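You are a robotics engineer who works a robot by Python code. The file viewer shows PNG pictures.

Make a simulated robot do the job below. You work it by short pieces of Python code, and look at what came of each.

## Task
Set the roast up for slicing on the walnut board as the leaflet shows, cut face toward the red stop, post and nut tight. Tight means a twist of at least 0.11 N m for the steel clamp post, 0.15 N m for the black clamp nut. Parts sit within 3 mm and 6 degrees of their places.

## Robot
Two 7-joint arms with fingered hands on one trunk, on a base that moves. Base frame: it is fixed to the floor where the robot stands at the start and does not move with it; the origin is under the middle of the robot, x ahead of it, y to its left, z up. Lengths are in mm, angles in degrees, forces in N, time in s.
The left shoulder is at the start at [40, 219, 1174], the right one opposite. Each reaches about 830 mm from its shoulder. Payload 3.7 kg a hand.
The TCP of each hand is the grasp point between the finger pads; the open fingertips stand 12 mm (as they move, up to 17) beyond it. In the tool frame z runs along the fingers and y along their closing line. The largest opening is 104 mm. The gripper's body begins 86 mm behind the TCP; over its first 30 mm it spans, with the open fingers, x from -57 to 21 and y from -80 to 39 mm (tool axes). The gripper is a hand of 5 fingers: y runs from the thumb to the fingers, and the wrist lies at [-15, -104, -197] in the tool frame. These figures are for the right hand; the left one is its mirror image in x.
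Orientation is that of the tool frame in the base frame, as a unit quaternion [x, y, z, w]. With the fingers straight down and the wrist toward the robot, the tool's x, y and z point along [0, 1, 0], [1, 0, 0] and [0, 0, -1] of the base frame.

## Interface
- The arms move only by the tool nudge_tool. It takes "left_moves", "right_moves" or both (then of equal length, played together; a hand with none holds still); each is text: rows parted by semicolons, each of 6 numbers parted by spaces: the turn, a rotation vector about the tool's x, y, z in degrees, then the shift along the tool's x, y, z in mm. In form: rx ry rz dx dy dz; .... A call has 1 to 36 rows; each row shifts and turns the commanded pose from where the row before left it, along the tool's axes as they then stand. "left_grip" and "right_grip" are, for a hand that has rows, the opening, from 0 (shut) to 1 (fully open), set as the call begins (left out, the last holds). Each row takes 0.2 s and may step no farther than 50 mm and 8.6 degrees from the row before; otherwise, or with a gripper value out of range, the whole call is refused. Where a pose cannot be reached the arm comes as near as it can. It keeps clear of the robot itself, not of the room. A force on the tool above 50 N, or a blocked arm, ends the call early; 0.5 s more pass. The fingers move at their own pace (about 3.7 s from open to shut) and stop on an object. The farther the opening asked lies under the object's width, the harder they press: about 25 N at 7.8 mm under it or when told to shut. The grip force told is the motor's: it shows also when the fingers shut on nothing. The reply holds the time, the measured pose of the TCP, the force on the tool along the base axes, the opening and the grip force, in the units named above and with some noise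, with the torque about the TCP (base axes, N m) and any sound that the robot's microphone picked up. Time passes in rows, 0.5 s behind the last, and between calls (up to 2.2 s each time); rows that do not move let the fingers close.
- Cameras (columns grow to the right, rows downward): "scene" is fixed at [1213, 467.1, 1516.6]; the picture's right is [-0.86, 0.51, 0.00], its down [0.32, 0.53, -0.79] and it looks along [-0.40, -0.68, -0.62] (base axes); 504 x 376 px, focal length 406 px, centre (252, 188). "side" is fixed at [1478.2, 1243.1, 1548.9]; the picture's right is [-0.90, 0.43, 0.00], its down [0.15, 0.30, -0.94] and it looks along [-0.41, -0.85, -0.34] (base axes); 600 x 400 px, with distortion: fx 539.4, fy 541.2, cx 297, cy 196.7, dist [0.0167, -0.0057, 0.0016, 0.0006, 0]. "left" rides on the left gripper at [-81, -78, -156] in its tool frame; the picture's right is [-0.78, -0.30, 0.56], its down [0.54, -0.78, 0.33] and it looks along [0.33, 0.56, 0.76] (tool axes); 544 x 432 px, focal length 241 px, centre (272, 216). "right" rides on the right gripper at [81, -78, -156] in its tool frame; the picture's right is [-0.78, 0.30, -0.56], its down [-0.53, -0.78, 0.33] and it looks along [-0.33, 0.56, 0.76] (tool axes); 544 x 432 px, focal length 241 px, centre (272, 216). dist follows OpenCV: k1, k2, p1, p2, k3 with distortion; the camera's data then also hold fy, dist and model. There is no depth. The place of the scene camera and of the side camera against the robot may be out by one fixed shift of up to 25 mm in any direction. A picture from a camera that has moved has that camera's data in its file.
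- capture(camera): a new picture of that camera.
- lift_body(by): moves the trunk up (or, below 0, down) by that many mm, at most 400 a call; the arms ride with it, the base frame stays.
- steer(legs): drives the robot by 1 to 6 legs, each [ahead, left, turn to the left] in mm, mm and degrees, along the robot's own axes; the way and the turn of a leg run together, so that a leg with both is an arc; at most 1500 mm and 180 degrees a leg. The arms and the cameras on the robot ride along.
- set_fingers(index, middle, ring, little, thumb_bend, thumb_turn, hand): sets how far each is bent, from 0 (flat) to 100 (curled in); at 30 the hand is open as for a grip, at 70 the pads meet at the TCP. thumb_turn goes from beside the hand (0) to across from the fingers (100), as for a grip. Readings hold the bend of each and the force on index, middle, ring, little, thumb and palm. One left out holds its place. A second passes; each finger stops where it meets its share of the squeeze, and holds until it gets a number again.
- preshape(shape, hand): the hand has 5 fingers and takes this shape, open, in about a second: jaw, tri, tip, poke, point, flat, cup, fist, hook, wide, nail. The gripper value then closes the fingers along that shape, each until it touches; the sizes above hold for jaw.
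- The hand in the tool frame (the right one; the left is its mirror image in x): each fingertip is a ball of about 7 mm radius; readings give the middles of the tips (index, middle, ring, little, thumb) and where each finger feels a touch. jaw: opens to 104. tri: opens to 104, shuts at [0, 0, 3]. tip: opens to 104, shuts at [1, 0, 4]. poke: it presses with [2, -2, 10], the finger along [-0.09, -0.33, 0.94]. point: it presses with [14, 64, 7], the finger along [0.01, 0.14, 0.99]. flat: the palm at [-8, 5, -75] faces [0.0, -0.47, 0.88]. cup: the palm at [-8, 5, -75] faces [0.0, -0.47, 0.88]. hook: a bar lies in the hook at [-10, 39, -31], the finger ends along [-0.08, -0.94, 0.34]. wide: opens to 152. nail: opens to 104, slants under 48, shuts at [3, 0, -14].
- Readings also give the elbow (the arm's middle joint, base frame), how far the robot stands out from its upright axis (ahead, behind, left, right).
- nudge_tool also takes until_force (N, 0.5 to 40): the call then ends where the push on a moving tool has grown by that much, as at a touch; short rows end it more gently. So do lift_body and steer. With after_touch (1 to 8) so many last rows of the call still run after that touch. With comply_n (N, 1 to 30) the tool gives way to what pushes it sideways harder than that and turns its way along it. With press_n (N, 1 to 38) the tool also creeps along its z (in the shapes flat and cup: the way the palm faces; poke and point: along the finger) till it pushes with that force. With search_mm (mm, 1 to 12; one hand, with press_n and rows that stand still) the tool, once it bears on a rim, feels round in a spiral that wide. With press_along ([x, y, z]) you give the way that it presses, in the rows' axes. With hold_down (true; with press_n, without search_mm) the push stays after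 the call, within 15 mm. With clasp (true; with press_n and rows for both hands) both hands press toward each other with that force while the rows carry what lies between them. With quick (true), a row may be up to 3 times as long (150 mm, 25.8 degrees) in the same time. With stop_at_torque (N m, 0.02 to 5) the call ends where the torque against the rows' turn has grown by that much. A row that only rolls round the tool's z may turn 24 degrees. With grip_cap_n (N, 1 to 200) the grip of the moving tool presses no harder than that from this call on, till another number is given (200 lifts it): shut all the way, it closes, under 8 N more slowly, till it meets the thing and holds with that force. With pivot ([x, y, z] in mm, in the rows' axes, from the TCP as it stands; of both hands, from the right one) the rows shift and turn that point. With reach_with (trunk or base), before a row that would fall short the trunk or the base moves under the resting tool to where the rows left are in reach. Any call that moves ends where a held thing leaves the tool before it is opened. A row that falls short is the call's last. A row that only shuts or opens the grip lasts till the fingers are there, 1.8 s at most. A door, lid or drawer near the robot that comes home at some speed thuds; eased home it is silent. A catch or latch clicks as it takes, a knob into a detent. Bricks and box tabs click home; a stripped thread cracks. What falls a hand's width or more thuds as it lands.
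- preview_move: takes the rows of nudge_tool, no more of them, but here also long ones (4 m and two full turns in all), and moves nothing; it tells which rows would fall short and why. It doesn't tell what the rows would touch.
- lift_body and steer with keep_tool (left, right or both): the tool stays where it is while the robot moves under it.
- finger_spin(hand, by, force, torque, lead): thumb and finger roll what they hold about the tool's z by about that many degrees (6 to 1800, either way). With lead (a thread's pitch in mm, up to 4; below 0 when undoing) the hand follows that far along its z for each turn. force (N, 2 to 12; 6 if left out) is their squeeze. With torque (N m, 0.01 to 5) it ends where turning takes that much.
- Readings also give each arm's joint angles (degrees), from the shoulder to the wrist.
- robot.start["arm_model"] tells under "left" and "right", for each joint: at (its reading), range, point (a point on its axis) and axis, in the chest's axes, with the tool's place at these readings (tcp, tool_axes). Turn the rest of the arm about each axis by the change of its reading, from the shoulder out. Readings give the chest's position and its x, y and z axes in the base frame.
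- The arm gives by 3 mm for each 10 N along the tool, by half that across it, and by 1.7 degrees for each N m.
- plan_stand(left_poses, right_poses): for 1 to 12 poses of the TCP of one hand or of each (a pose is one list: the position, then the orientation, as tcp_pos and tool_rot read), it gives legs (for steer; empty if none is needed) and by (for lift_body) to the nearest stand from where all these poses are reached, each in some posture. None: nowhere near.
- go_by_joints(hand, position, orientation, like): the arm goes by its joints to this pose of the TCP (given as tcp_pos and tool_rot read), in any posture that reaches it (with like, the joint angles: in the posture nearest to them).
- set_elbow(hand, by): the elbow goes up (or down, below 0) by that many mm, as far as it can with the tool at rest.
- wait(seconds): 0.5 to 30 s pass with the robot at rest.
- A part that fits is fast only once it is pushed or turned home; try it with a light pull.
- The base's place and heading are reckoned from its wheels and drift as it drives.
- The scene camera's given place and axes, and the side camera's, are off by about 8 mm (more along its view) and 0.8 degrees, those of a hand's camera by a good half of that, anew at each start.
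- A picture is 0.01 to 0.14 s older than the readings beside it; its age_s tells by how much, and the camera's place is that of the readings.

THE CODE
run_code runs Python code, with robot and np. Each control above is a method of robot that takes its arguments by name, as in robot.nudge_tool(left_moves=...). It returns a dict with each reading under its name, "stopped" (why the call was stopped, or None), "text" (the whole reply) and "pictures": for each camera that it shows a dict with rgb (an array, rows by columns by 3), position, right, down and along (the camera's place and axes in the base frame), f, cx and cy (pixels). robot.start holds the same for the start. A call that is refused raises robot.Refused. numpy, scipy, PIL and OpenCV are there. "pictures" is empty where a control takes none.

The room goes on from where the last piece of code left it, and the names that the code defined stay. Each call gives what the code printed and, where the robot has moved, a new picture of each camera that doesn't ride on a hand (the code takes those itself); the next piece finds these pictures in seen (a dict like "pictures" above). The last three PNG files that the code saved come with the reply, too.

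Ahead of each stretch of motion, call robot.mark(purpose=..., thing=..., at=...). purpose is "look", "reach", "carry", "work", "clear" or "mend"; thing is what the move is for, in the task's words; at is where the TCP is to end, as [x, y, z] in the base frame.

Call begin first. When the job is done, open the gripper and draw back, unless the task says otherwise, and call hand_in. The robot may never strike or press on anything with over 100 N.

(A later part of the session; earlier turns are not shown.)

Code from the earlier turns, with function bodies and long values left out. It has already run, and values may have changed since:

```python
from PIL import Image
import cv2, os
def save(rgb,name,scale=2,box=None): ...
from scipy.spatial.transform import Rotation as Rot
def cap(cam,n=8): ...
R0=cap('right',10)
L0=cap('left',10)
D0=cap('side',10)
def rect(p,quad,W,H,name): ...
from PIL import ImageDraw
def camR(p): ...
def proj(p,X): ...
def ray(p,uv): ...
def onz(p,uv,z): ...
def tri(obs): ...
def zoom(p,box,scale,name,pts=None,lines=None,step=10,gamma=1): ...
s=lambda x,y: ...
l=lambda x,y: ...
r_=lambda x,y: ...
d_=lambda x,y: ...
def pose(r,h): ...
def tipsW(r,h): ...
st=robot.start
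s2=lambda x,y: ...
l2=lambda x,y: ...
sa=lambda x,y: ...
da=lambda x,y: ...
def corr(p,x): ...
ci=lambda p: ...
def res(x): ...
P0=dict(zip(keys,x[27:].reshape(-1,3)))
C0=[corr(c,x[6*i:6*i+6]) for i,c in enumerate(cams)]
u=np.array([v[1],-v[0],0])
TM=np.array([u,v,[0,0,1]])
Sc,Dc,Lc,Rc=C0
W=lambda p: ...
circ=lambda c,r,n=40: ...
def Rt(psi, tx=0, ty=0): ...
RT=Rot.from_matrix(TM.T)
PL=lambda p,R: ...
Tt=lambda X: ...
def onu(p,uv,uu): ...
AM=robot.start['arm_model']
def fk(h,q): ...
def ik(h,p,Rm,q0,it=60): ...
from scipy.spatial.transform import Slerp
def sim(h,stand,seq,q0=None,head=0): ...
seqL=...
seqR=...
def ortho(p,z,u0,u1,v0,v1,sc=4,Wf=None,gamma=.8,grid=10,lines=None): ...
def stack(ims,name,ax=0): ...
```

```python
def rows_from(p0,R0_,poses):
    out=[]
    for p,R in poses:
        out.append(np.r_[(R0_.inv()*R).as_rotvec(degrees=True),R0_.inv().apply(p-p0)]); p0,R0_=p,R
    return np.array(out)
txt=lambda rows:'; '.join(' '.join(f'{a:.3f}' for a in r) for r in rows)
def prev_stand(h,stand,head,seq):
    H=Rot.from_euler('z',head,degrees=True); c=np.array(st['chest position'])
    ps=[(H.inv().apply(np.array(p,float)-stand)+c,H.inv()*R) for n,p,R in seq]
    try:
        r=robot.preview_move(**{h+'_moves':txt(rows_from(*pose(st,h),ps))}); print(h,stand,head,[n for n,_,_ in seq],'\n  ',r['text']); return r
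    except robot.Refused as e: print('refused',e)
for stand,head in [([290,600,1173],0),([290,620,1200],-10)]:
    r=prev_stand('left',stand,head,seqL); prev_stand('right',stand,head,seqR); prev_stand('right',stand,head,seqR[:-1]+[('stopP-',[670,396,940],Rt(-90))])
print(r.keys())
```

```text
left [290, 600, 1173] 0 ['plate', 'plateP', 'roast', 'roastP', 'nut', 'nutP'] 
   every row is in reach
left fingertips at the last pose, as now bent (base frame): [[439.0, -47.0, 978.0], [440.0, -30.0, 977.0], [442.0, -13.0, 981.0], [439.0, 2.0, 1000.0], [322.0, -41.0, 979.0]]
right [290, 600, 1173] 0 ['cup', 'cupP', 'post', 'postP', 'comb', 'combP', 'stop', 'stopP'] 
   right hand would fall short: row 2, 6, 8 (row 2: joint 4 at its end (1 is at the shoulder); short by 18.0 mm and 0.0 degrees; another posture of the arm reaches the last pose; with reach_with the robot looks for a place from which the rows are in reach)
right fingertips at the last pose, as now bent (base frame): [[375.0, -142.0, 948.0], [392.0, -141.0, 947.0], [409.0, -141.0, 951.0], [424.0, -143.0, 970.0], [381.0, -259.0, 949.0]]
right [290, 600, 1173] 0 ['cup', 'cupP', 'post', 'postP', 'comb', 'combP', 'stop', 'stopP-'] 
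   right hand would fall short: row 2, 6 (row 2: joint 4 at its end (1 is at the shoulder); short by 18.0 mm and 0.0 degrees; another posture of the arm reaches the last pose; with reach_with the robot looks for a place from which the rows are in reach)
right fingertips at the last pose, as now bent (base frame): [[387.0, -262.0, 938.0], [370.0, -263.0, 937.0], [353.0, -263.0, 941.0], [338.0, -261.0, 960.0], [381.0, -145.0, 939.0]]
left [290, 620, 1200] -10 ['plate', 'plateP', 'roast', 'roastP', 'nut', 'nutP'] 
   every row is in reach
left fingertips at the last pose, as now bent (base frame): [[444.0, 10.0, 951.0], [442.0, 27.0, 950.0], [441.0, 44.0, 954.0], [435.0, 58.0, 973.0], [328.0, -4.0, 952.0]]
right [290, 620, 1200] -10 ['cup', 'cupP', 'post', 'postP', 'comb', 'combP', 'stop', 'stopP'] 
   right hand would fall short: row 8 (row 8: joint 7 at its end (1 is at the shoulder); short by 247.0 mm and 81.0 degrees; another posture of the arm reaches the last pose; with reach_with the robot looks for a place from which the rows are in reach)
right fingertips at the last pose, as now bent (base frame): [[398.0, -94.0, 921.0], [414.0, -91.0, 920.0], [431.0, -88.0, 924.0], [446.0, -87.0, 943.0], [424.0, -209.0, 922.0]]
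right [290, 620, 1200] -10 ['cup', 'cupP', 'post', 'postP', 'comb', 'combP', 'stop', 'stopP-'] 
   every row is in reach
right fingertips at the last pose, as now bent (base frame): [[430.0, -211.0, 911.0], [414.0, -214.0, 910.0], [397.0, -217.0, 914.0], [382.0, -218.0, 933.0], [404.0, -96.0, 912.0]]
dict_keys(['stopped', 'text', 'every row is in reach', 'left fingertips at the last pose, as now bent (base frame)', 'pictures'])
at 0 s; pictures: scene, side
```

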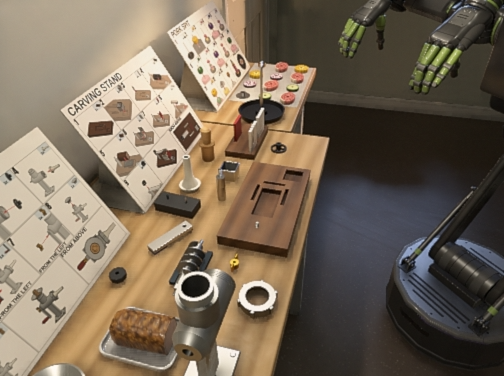

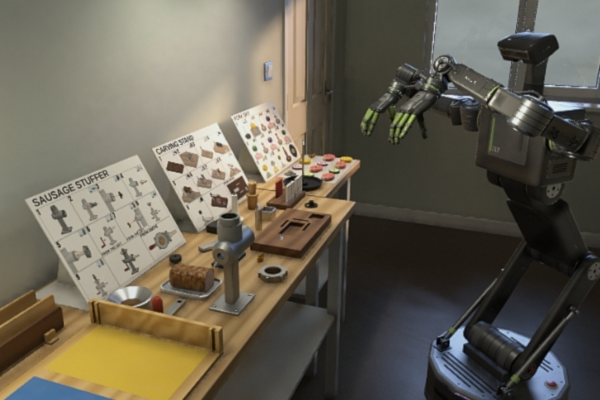

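```python
for n,q in dict(a=(47,873),b=(85,909),c=(316,757),d=(277,722)).items(): print('bar',Tt(onz(Sc,s(*q)[1],873)))
for n,q in dict(a=(362,597),b=(312,669),c=(87,618),d=(150,548)).items(): print('plate',Tt(onz(Sc,s(*q)[1],882)))
seqL=[('plate',[885,520,872],Rt(-90)),('plateP',[670,475,895],Rt(0)),('up',[760,640,1050],Rt(-45)),('roastU',[794,866,1000],Rt(-90,0,-15)),('roast',[794,866,890],Rt(-90,0,-15)),('up',[760,640,1050],Rt(-45)),('roastP',[670,475,920],Rt(0,0,-15)),('bar',[857,620,868],Rt(-30)),('m',[760,560,1020],Rt(-105)),('barP',[670,525,990],Rt(-180)),('barP',[670,525,960],Rt(-180)),('m',[760,560,1020],Rt(-105)),('nut',[915,756,872],Rt(-30)),('nutP',[670,560,980],Rt(-45))]
seqR=[('cup',[802,357,885],Rt(0)),('cupU',[630,350,930],Rt(0)),('cupP',[630,350,900],Rt(0)),('post',[792,453,925],Rt(20)),('postP',[670,560,950],Rt(20)),('comb',[775,220,935],Rt(0)),('combU',[633,442,990],Rt(0)),('combP',[633,442,945],Rt(0)),('comb',[780,120,935],Rt(0)),('stop',[835,178,930],Rt(0)),('stopP-',[670,396,940],Rt(-90))]
print(Rt(-90,0,-15).apply([15,-104,-197]))
for stand,head in [([295,540,1173],-12)]:
    r=prev_stand('left',stand,head,seqL); prev_stand('right',stand,head,seqR)
    sim('left',stand,seqL,head=head);sim('right',stand,seqR,head=head)
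```

```text
bar [892.79 666.81 873.  ]
bar [871.13 679.56 873.  ]
bar [820.51 583.58 873.  ]
bar [842.97 568.89 873.  ]
plate [834.01 498.   882.  ]
plate [836.86 545.23 882.  ]
plate [938.08 539.42 882.  ]
plate [932.98 490.48 882.  ]
[ 65.48 104.   186.41]
left [295, 540, 1173] -12 ['plate', 'plateP', 'up', 'roastU', 'roast', 'up', 'roastP', 'bar', 'm', 'barP', 'barP', 'm', 'nut', 'nutP'] 
   every row is in reach
left fingertips at the last pose, as now bent (base frame): [[410.0, 60.0, 978.0], [420.0, 74.0, 977.0], [430.0, 87.0, 981.0], [435.0, 102.0, 1000.0], [315.0, 129.0, 979.0]]
right [295, 540, 1173] -12 ['cup', 'cupU', 'cupP', 'post', 'postP', 'comb', 'combU', 'combP', 'comb', 'stop', 'stopP-'] 
   every row is in reach
right fingertips at the last pose, as now bent (base frame): [[416.0, -118.0, 938.0], [400.0, -123.0, 937.0], [383.0, -126.0, 941.0], [368.0, -127.0, 960.0], [386.0, -5.0, 939.0]]
l plate    err   0.0 [ 71.  27. -75.  61. 101. -63. -53.] elb [ 677.  814. 1086.] wr [ 900.  624. 1069.]
l plateP   err   0.0 [  66.   17.  -85.  122.   32. -113.  104.] elb [ 670.  761. 1047.] wr [ 566.  490. 1092.]
l up       err   0.0 [ 81.  63. -63. 123.  80. -75.  27.] elb [ 592.  983. 1156.] wr [ 697.  724. 1247.]
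l roastU   err   0.0 [  73.   67.  -62.   67.  119. -103.  -67.] elb [ 571. 1000. 1142.] wr [ 859.  970. 1187.]
l roast    err   0.1 [ 62.  65. -65.  64. 119. -92. -78.] elb [ 569.  995. 1110.] wr [ 859.  970. 1077.]
l up       err   0.0 [ 80.  63. -63. 123.  80. -75.  27.] elb [ 592.  983. 1155.] wr [ 697.  724. 1247.]
l roastP   err   0.0 [  64.   26.  -81.  132.   30. -103.  109.] elb [ 663.  811. 1046.] wr [ 566.  540. 1107.]
l bar      err   0.0 [ 71.  51. -85. 102.  52. -54.  43.] elb [ 626.  936. 1105.] wr [ 774.  685. 1065.]
l m        err   0.0 [ 86.  45. -76.  97. 113. -73. -43.] elb [ 655.  905. 1160.] wr [ 801.  657. 1217.]
l barP     err   0.0 [  83.   23.  -78.   89.  121. -105.  -94.] elb [ 692.  788. 1142.] wr [ 774.  510. 1187.]
l barP     err   0.0 [  80.   23.  -80.   89.  118. -103.  -96.] elb [ 690.  790. 1127.] wr [ 774.  510. 1157.]
l m        err   0.0 [ 86.  45. -76.  97. 113. -74. -43.] elb [ 655.  905. 1160.] wr [ 801.  657. 1217.]
l nut      err   0.0 [ 73.  62. -86.  87.  76. -43.  11.] elb [ 592.  980. 1127.] wr [ 832.  821. 1069.]
l nutP     err   0.0 [ 84.  52. -82. 139.  59. -74.  58.] elb [ 634.  936. 1152.] wr [ 607.  644. 1177.]
r cup      err   0.0 [  61.   30.  -68.  101. -143.   76. -127.] elb [ 502.  127. 1042.] wr [ 698.  342. 1082.]
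r cupU     err   0.2 [  56.   46.  -66.  141. -142.   94. -111.] elb [ 435.   66. 1052.] wr [ 525.  335. 1127.]
r cupP     err   0.0 [  52.   47.  -69.  139. -148.   90. -111.] elb [ 423.   66. 1039.] wr [ 526.  335. 1097.]
r post     err   0.0 [  66.   21.  -70.  100. -134.   75. -140.] elb [ 540.  165. 1058.] wr [ 699.  403. 1122.]
r postP    err   0.0 [  66.    8.  -75.  118. -142.   96. -117.] elb [ 567.  234. 1049.] wr [ 577.  510. 1147.]
r comb     err   0.0 [  62.   51.  -60.  105. -127.   71. -142.] elb [ 427.   50. 1082.] wr [ 671.  205. 1132.]
r combU    err   0.0 [  68.   23.  -67.  136. -135.  113. -100.] elb [ 541.  158. 1071.] wr [ 529.  427. 1187.]
r combP    err   0.0 [  63.   25.  -74.  136. -143.  108. -100.] elb [ 524.  149. 1048.] wr [ 529.  427. 1142.]
r comb     err   0.0 [  64.   59.  -62.   94. -116.   61. -158.] elb [ 394.   28. 1104.] wr [ 676.  105. 1132.]
r stop     err   0.1 [  67.   46.  -64.   86. -122.   64. -154.] elb [ 457.   64. 1092.] wr [ 730.  163. 1127.]
r stopP-   err   0.0 [  96.    9. -103.  103.  -93.  113.  -10.] elb [ 588.  223. 1205.] wr [ 655.  501. 1137.]
at 0 s; pictures: scene, side
```

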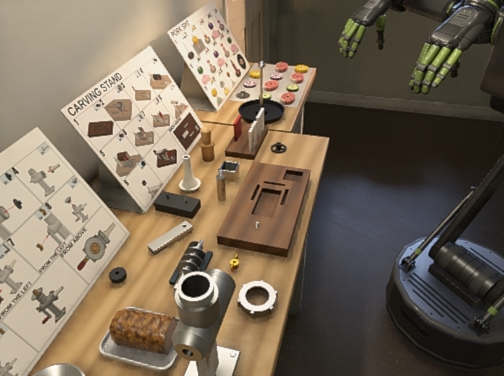

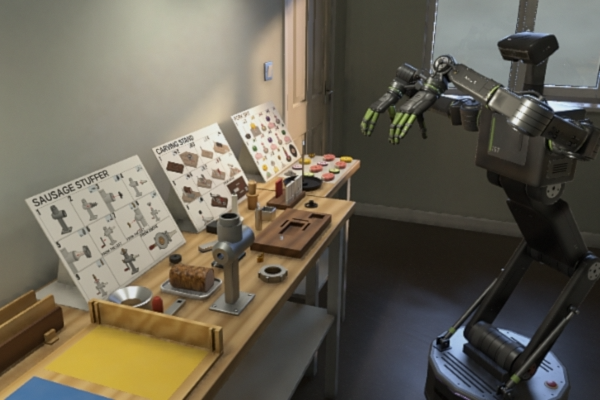

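```python
tgt=W([288,532,0]); th=np.radians(-46.03-12)
dd=Rot.from_euler('z',-th/2).apply(tgt)/(np.sin(th/2)/(th/2)); print(tgt,dd)
robot.mark(purpose='reach',thing='walnut board',at=[float(a) for a in tgt+Rot.from_euler('z',th).apply(st['right_tcp_pos'])])
r=robot.steer(legs=[[float(dd[0]),float(dd[1]),float(np.degrees(th))]]); print(r['text']); last=r
L1=cap('left');R1=cap('right');S1=cap('scene',4);D1=cap('side',4); r1=r
save(L1['rgb'],'l.png');save(R1['rgb'],'r.png')
```

```text
[582.84 162.06   0.  ] [450.08 443.12   0.  ]
time: 4.0
left_tcp_pos: [795.1, -277.6, 1179.1]
left_tool_rot: [0.966, 0.259, -0.001, -0.001]
left_contact_force: [-0.2, 0.8, 0.4]
left_torque: [-0.02, -0.03, -0.01]
left_grip_width: 103.7
left_grasp_force: 0.1
left_shape: jaw
left_bend: [30.0, 30.0, 30.0, 30.0, 30.0, 97.0]
left_finger forces: [0.1, 0.1, 0.0, 0.1, 0.0, 0.0]
left_fingertips: [[-6.1, 58.1, 2.9], [10.9, 58.2, 4.7], [27.6, 59.6, -0.3], [43.5, 57.2, -19.3], [0.3, -59.0, 1.2]]
left_joint angles: [109.6, 13.7, -76.1, 91.0, 73.1, -99.6, 73.9]
left_elbow: [966.6, 1.6, 1284.8]
right_tcp_pos: [432.4, -328.4, 1113.8]
right_tool_rot: [0.966, 0.257, 0.001, -0.001]
right_contact_force: [0.1, -0.5, -0.1]
right_torque: [0.02, 0.02, -0.01]
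right_grip_width: 103.3
right_grasp_force: 0.0
right_shape: jaw
right_bend: [30.0, 30.0, 30.0, 30.0, 30.0, 97.0]
right_finger forces: [0.1, 0.1, 0.0, 0.0, 0.0, 0.0]
right_fingertips: [[5.8, 57.9, 3.0], [-10.5, 58.9, 3.9], [-27.7, 59.4, 0.2], [-43.3, 57.0, -18.7], [0.0, -59.1, 2.2]]
right_joint angles: [73.1, 92.5, -40.5, 131.1, -91.3, 85.4, -140.4]
right_elbow: [116.7, -150.9, 1187.2]
trunk travel left (down, up): [-411.0, 60.0]
robot x, y, heading: [560.5, 154.3, -60.1]
stands out: [569.0, 336.0, 339.0, 606.0]
chest position: [561.6, 152.3, 1173.8]
chest axes: [[0.4987, -0.8668, -0.0019], [0.8668, 0.4987, 0.0014], [-0.0003, -0.0024, 1.0]]
cut short: leg 1
at 4 s; pictures: scene, side, l.png, r.png
```

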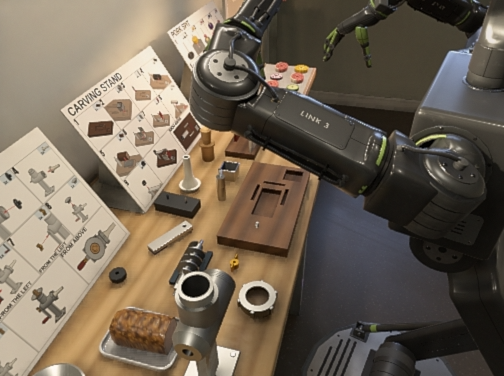

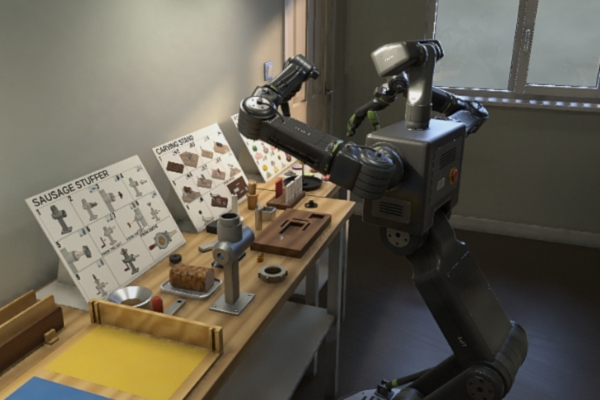

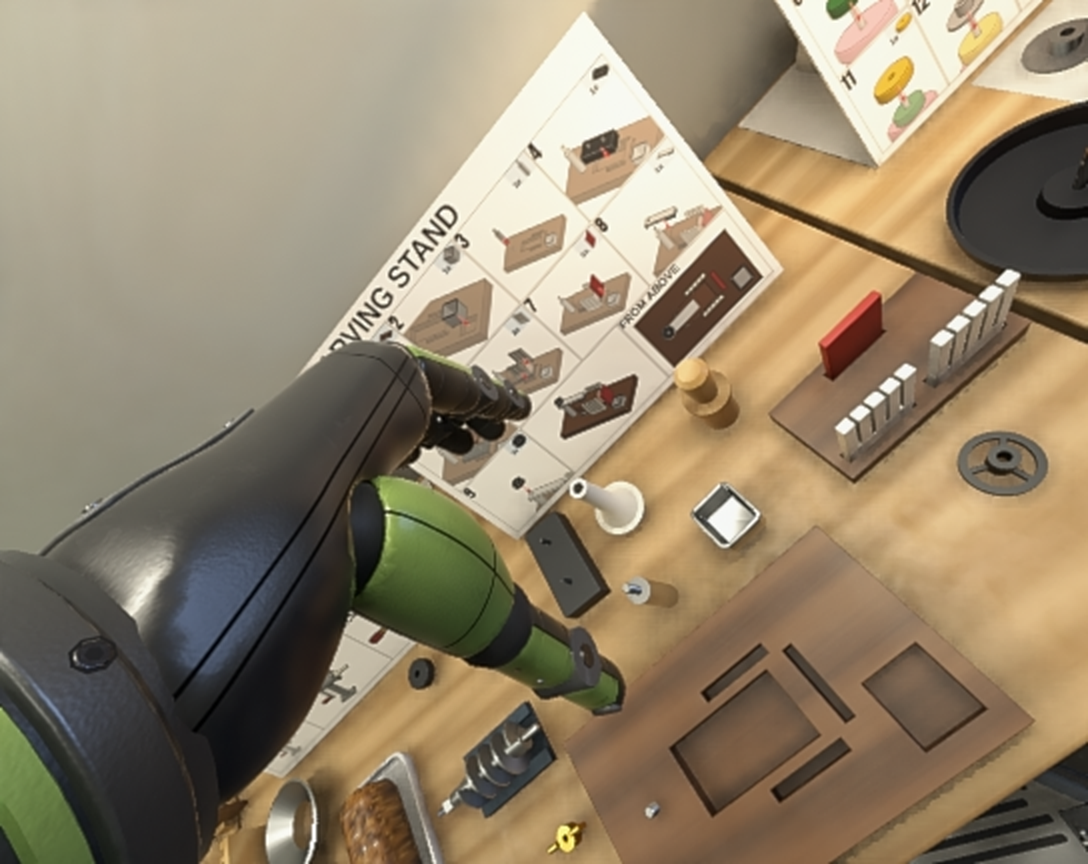

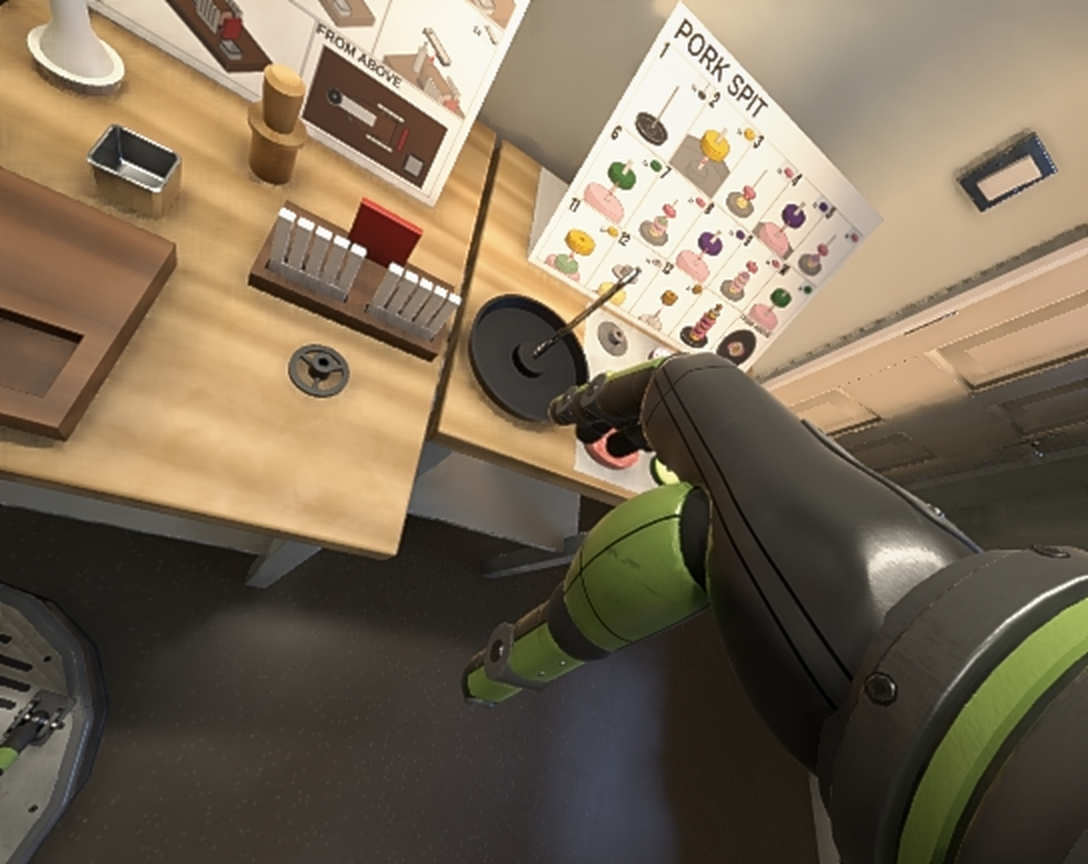

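```python
print(r1['stopped'],Tt([560.5,154.3,0]))
def leaf(p,name,sc=3.2):
    o=P0['lf1'];a=P0['lf2']-o;b=P0['lf3']-o
    A,B=np.meshgrid(np.linspace(-.03,1.03,int(446*sc)),np.linspace(-.03,1.05,int(320*sc)))
    uv=(proj(p,o+A[...,None]*a+B[...,None]*b)-.5).astype(np.float32)
    Image.fromarray(cv2.remap(p['rgb'],uv[...,0],uv[...,1],cv2.INTER_CUBIC)).save(name)
leaf(L1,'a.png')
zoom(R1,(30,0,250,190),6,'b.png')
zoom(L1,(330,120,530,290),6,'c.png')
```

```text
None [278.08 510.53   0.  ]
at 4 s; pictures: a.png, b.png, c.png
```

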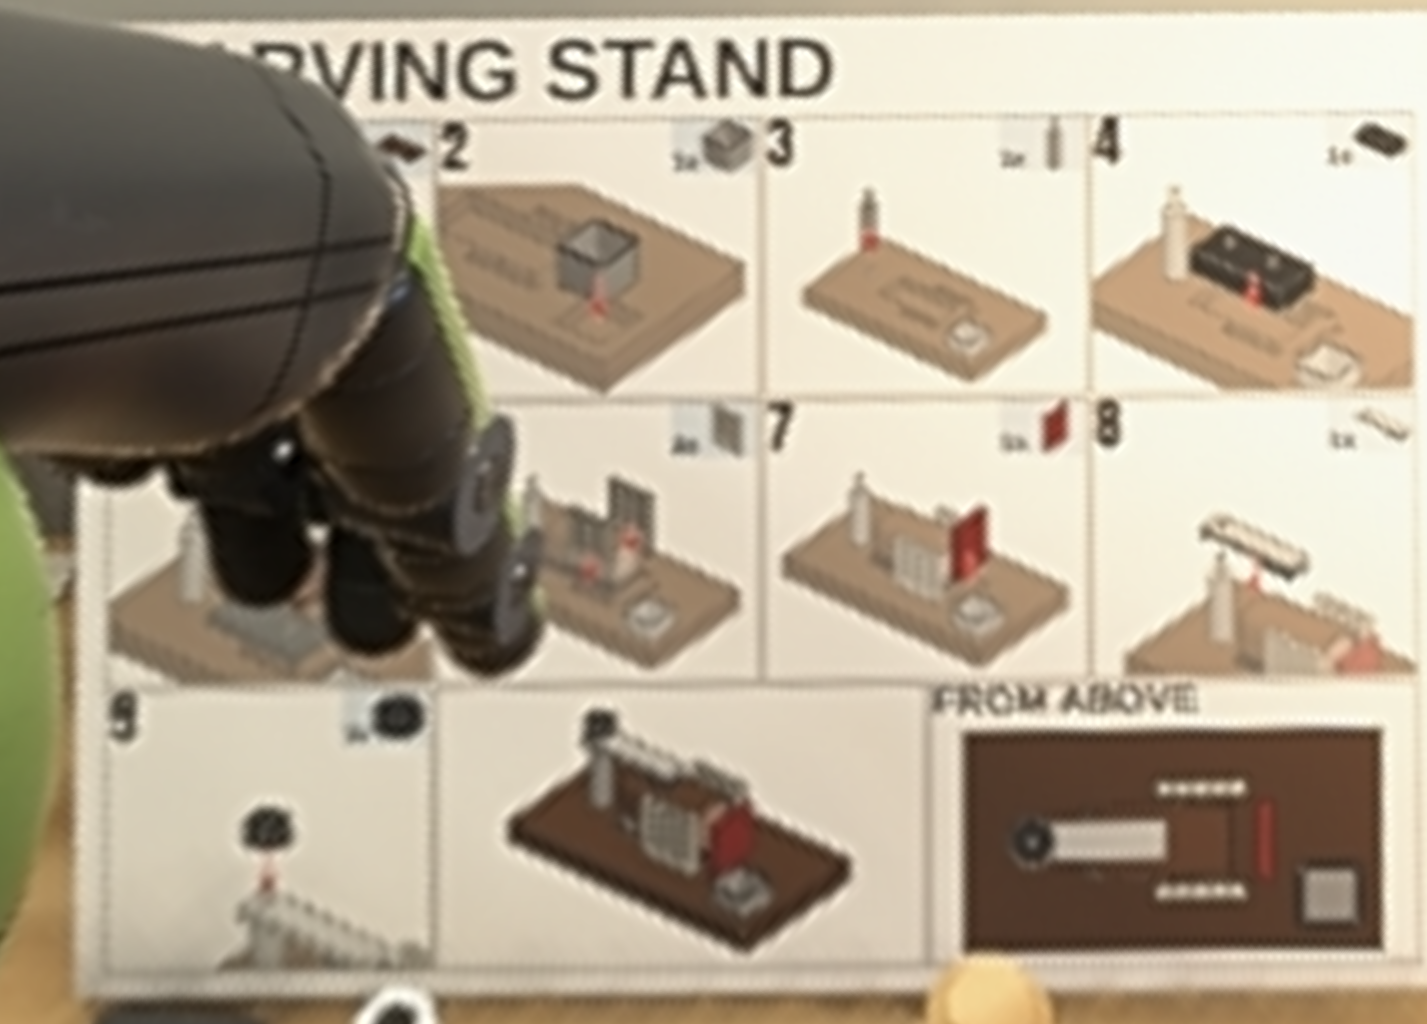

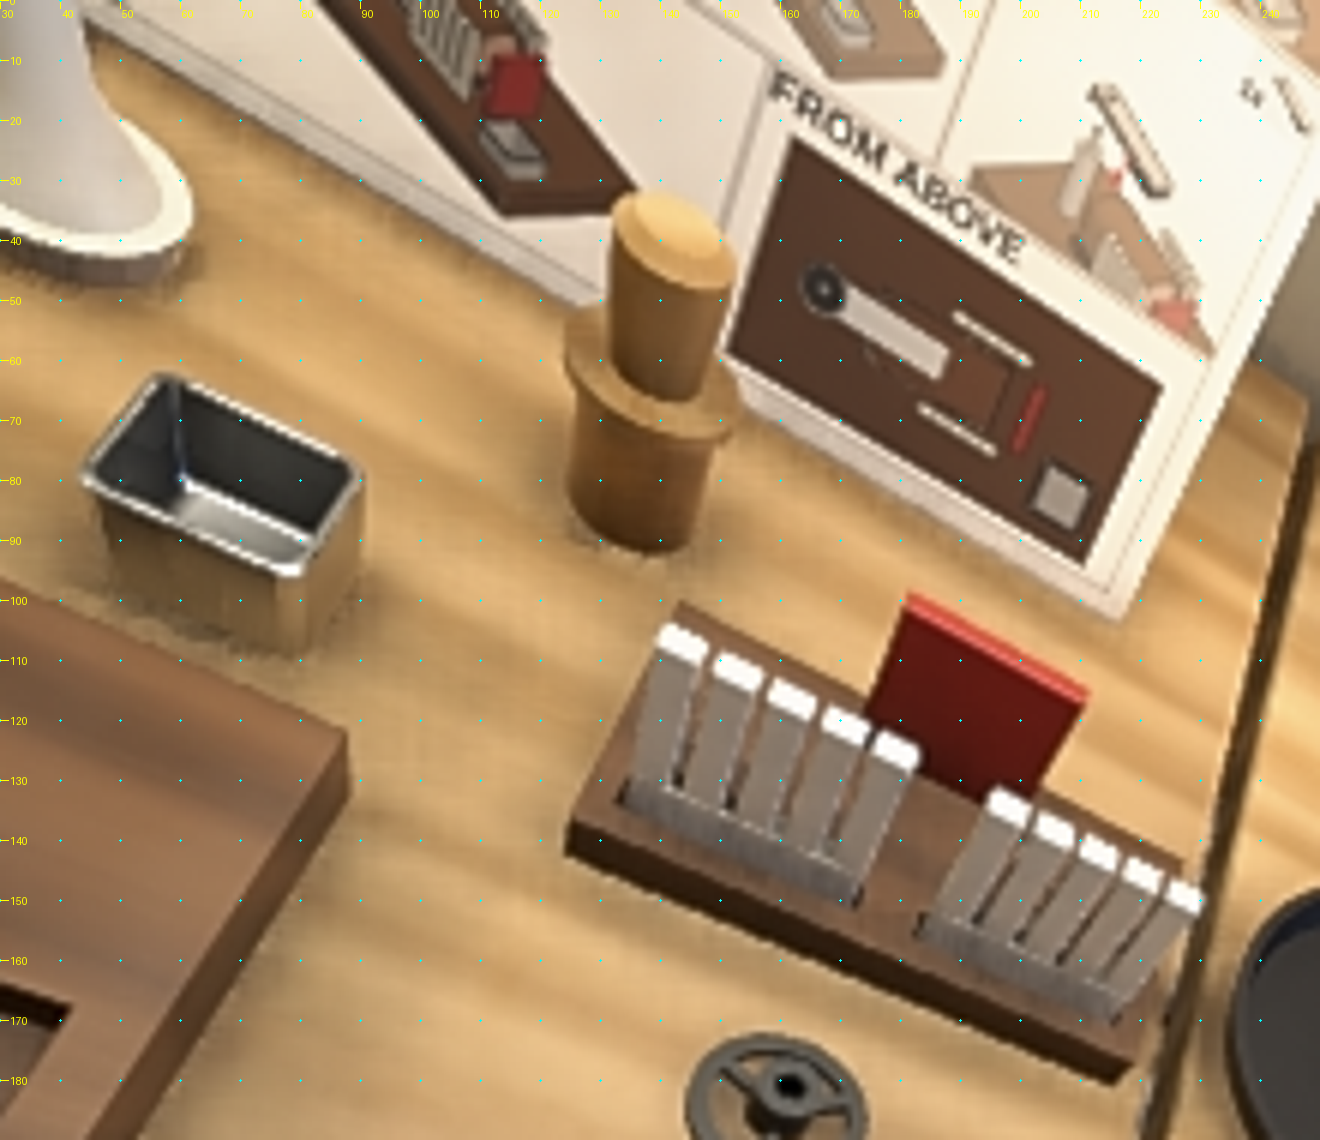

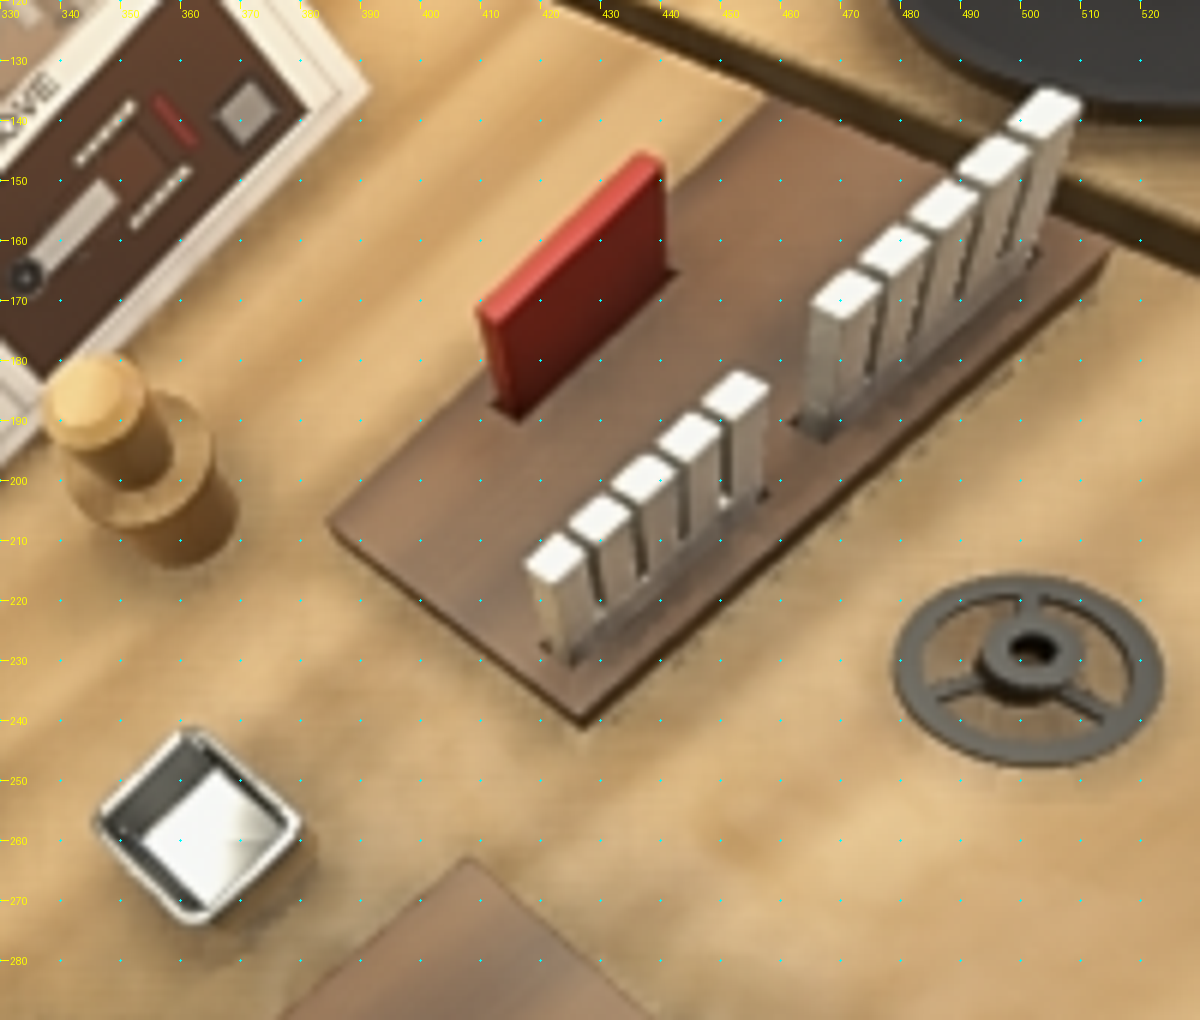

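```python
for i in range(4):
    p=robot.capture(camera='right')['pictures']['right']; print(p['position'],[f'{a:.4f}' for a in p['right']],[f'{a:.4f}' for a in p['along']])
for h,P_ in (('left',L1),('right',R1),):
    p,R=pose(r1,h); print(R.inv().apply(P_['position']-p),np.round(R.inv().apply(camR(P_)),4).tolist())
for h,P_ in (('left',L0),('right',R0),):
    p,R=pose(st,h); print(R.inv().apply(P_['position']-p),np.round(R.inv().apply(camR(P_)),4).tolist())
zoom(L1,(250,230,530,432),5,'a.png')
zoom(R1,(0,110,220,290),6,'b.png')
stack([zoom(L1,(200,170,340,370),5,'c.png',pts=tipsW(r1,'left'),gamma=.6),zoom(R1,(204,170,344,370),5,'c.png',pts=tipsW(r1,'right'),gamma=.6)],'c.png',1)
```

```text
[ 463.9 -220.1 1268.9] ['-0.5264', '-0.6452', '0.5537'] ['-0.0118', '-0.6457', '-0.7636']
[ 463.9 -220.1 1268.9] ['-0.5264', '-0.6452', '0.5537'] ['-0.0118', '-0.6457', '-0.7636']
[ 463.9 -220.1 1268.9] ['-0.5264', '-0.6452', '0.5537'] ['-0.0118', '-0.6457', '-0.7636']
[ 463.9 -220.1 1268.9] ['-0.5264', '-0.6452', '0.5537'] ['-0.0118', '-0.6457', '-0.7636']
[ -82.89  -76.79 -156.5 ] [[-0.7744, -0.2977, 0.5583], [0.5367, -0.7764, 0.3304], [0.3351, 0.5555, 0.761]]
[  81.53  -78.55 -154.79] [[-0.7761, 0.2975, -0.556], [-0.5356, -0.7765, 0.332], [-0.333, 0.5555, 0.762]]
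[ -79.66  -76.95 -156.8 ] [[-0.7768, -0.2983, 0.5547], [0.5362, -0.7753, 0.3339], [0.3304, 0.5568, 0.7621]]
[  80.32  -78.02 -153.98] [[-0.7756, 0.2977, -0.5566], [-0.5358, -0.7767, 0.3312], [-0.3337, 0.5551, 0.7619]]
at 4 s; pictures: a.png, b.png, c.png
```

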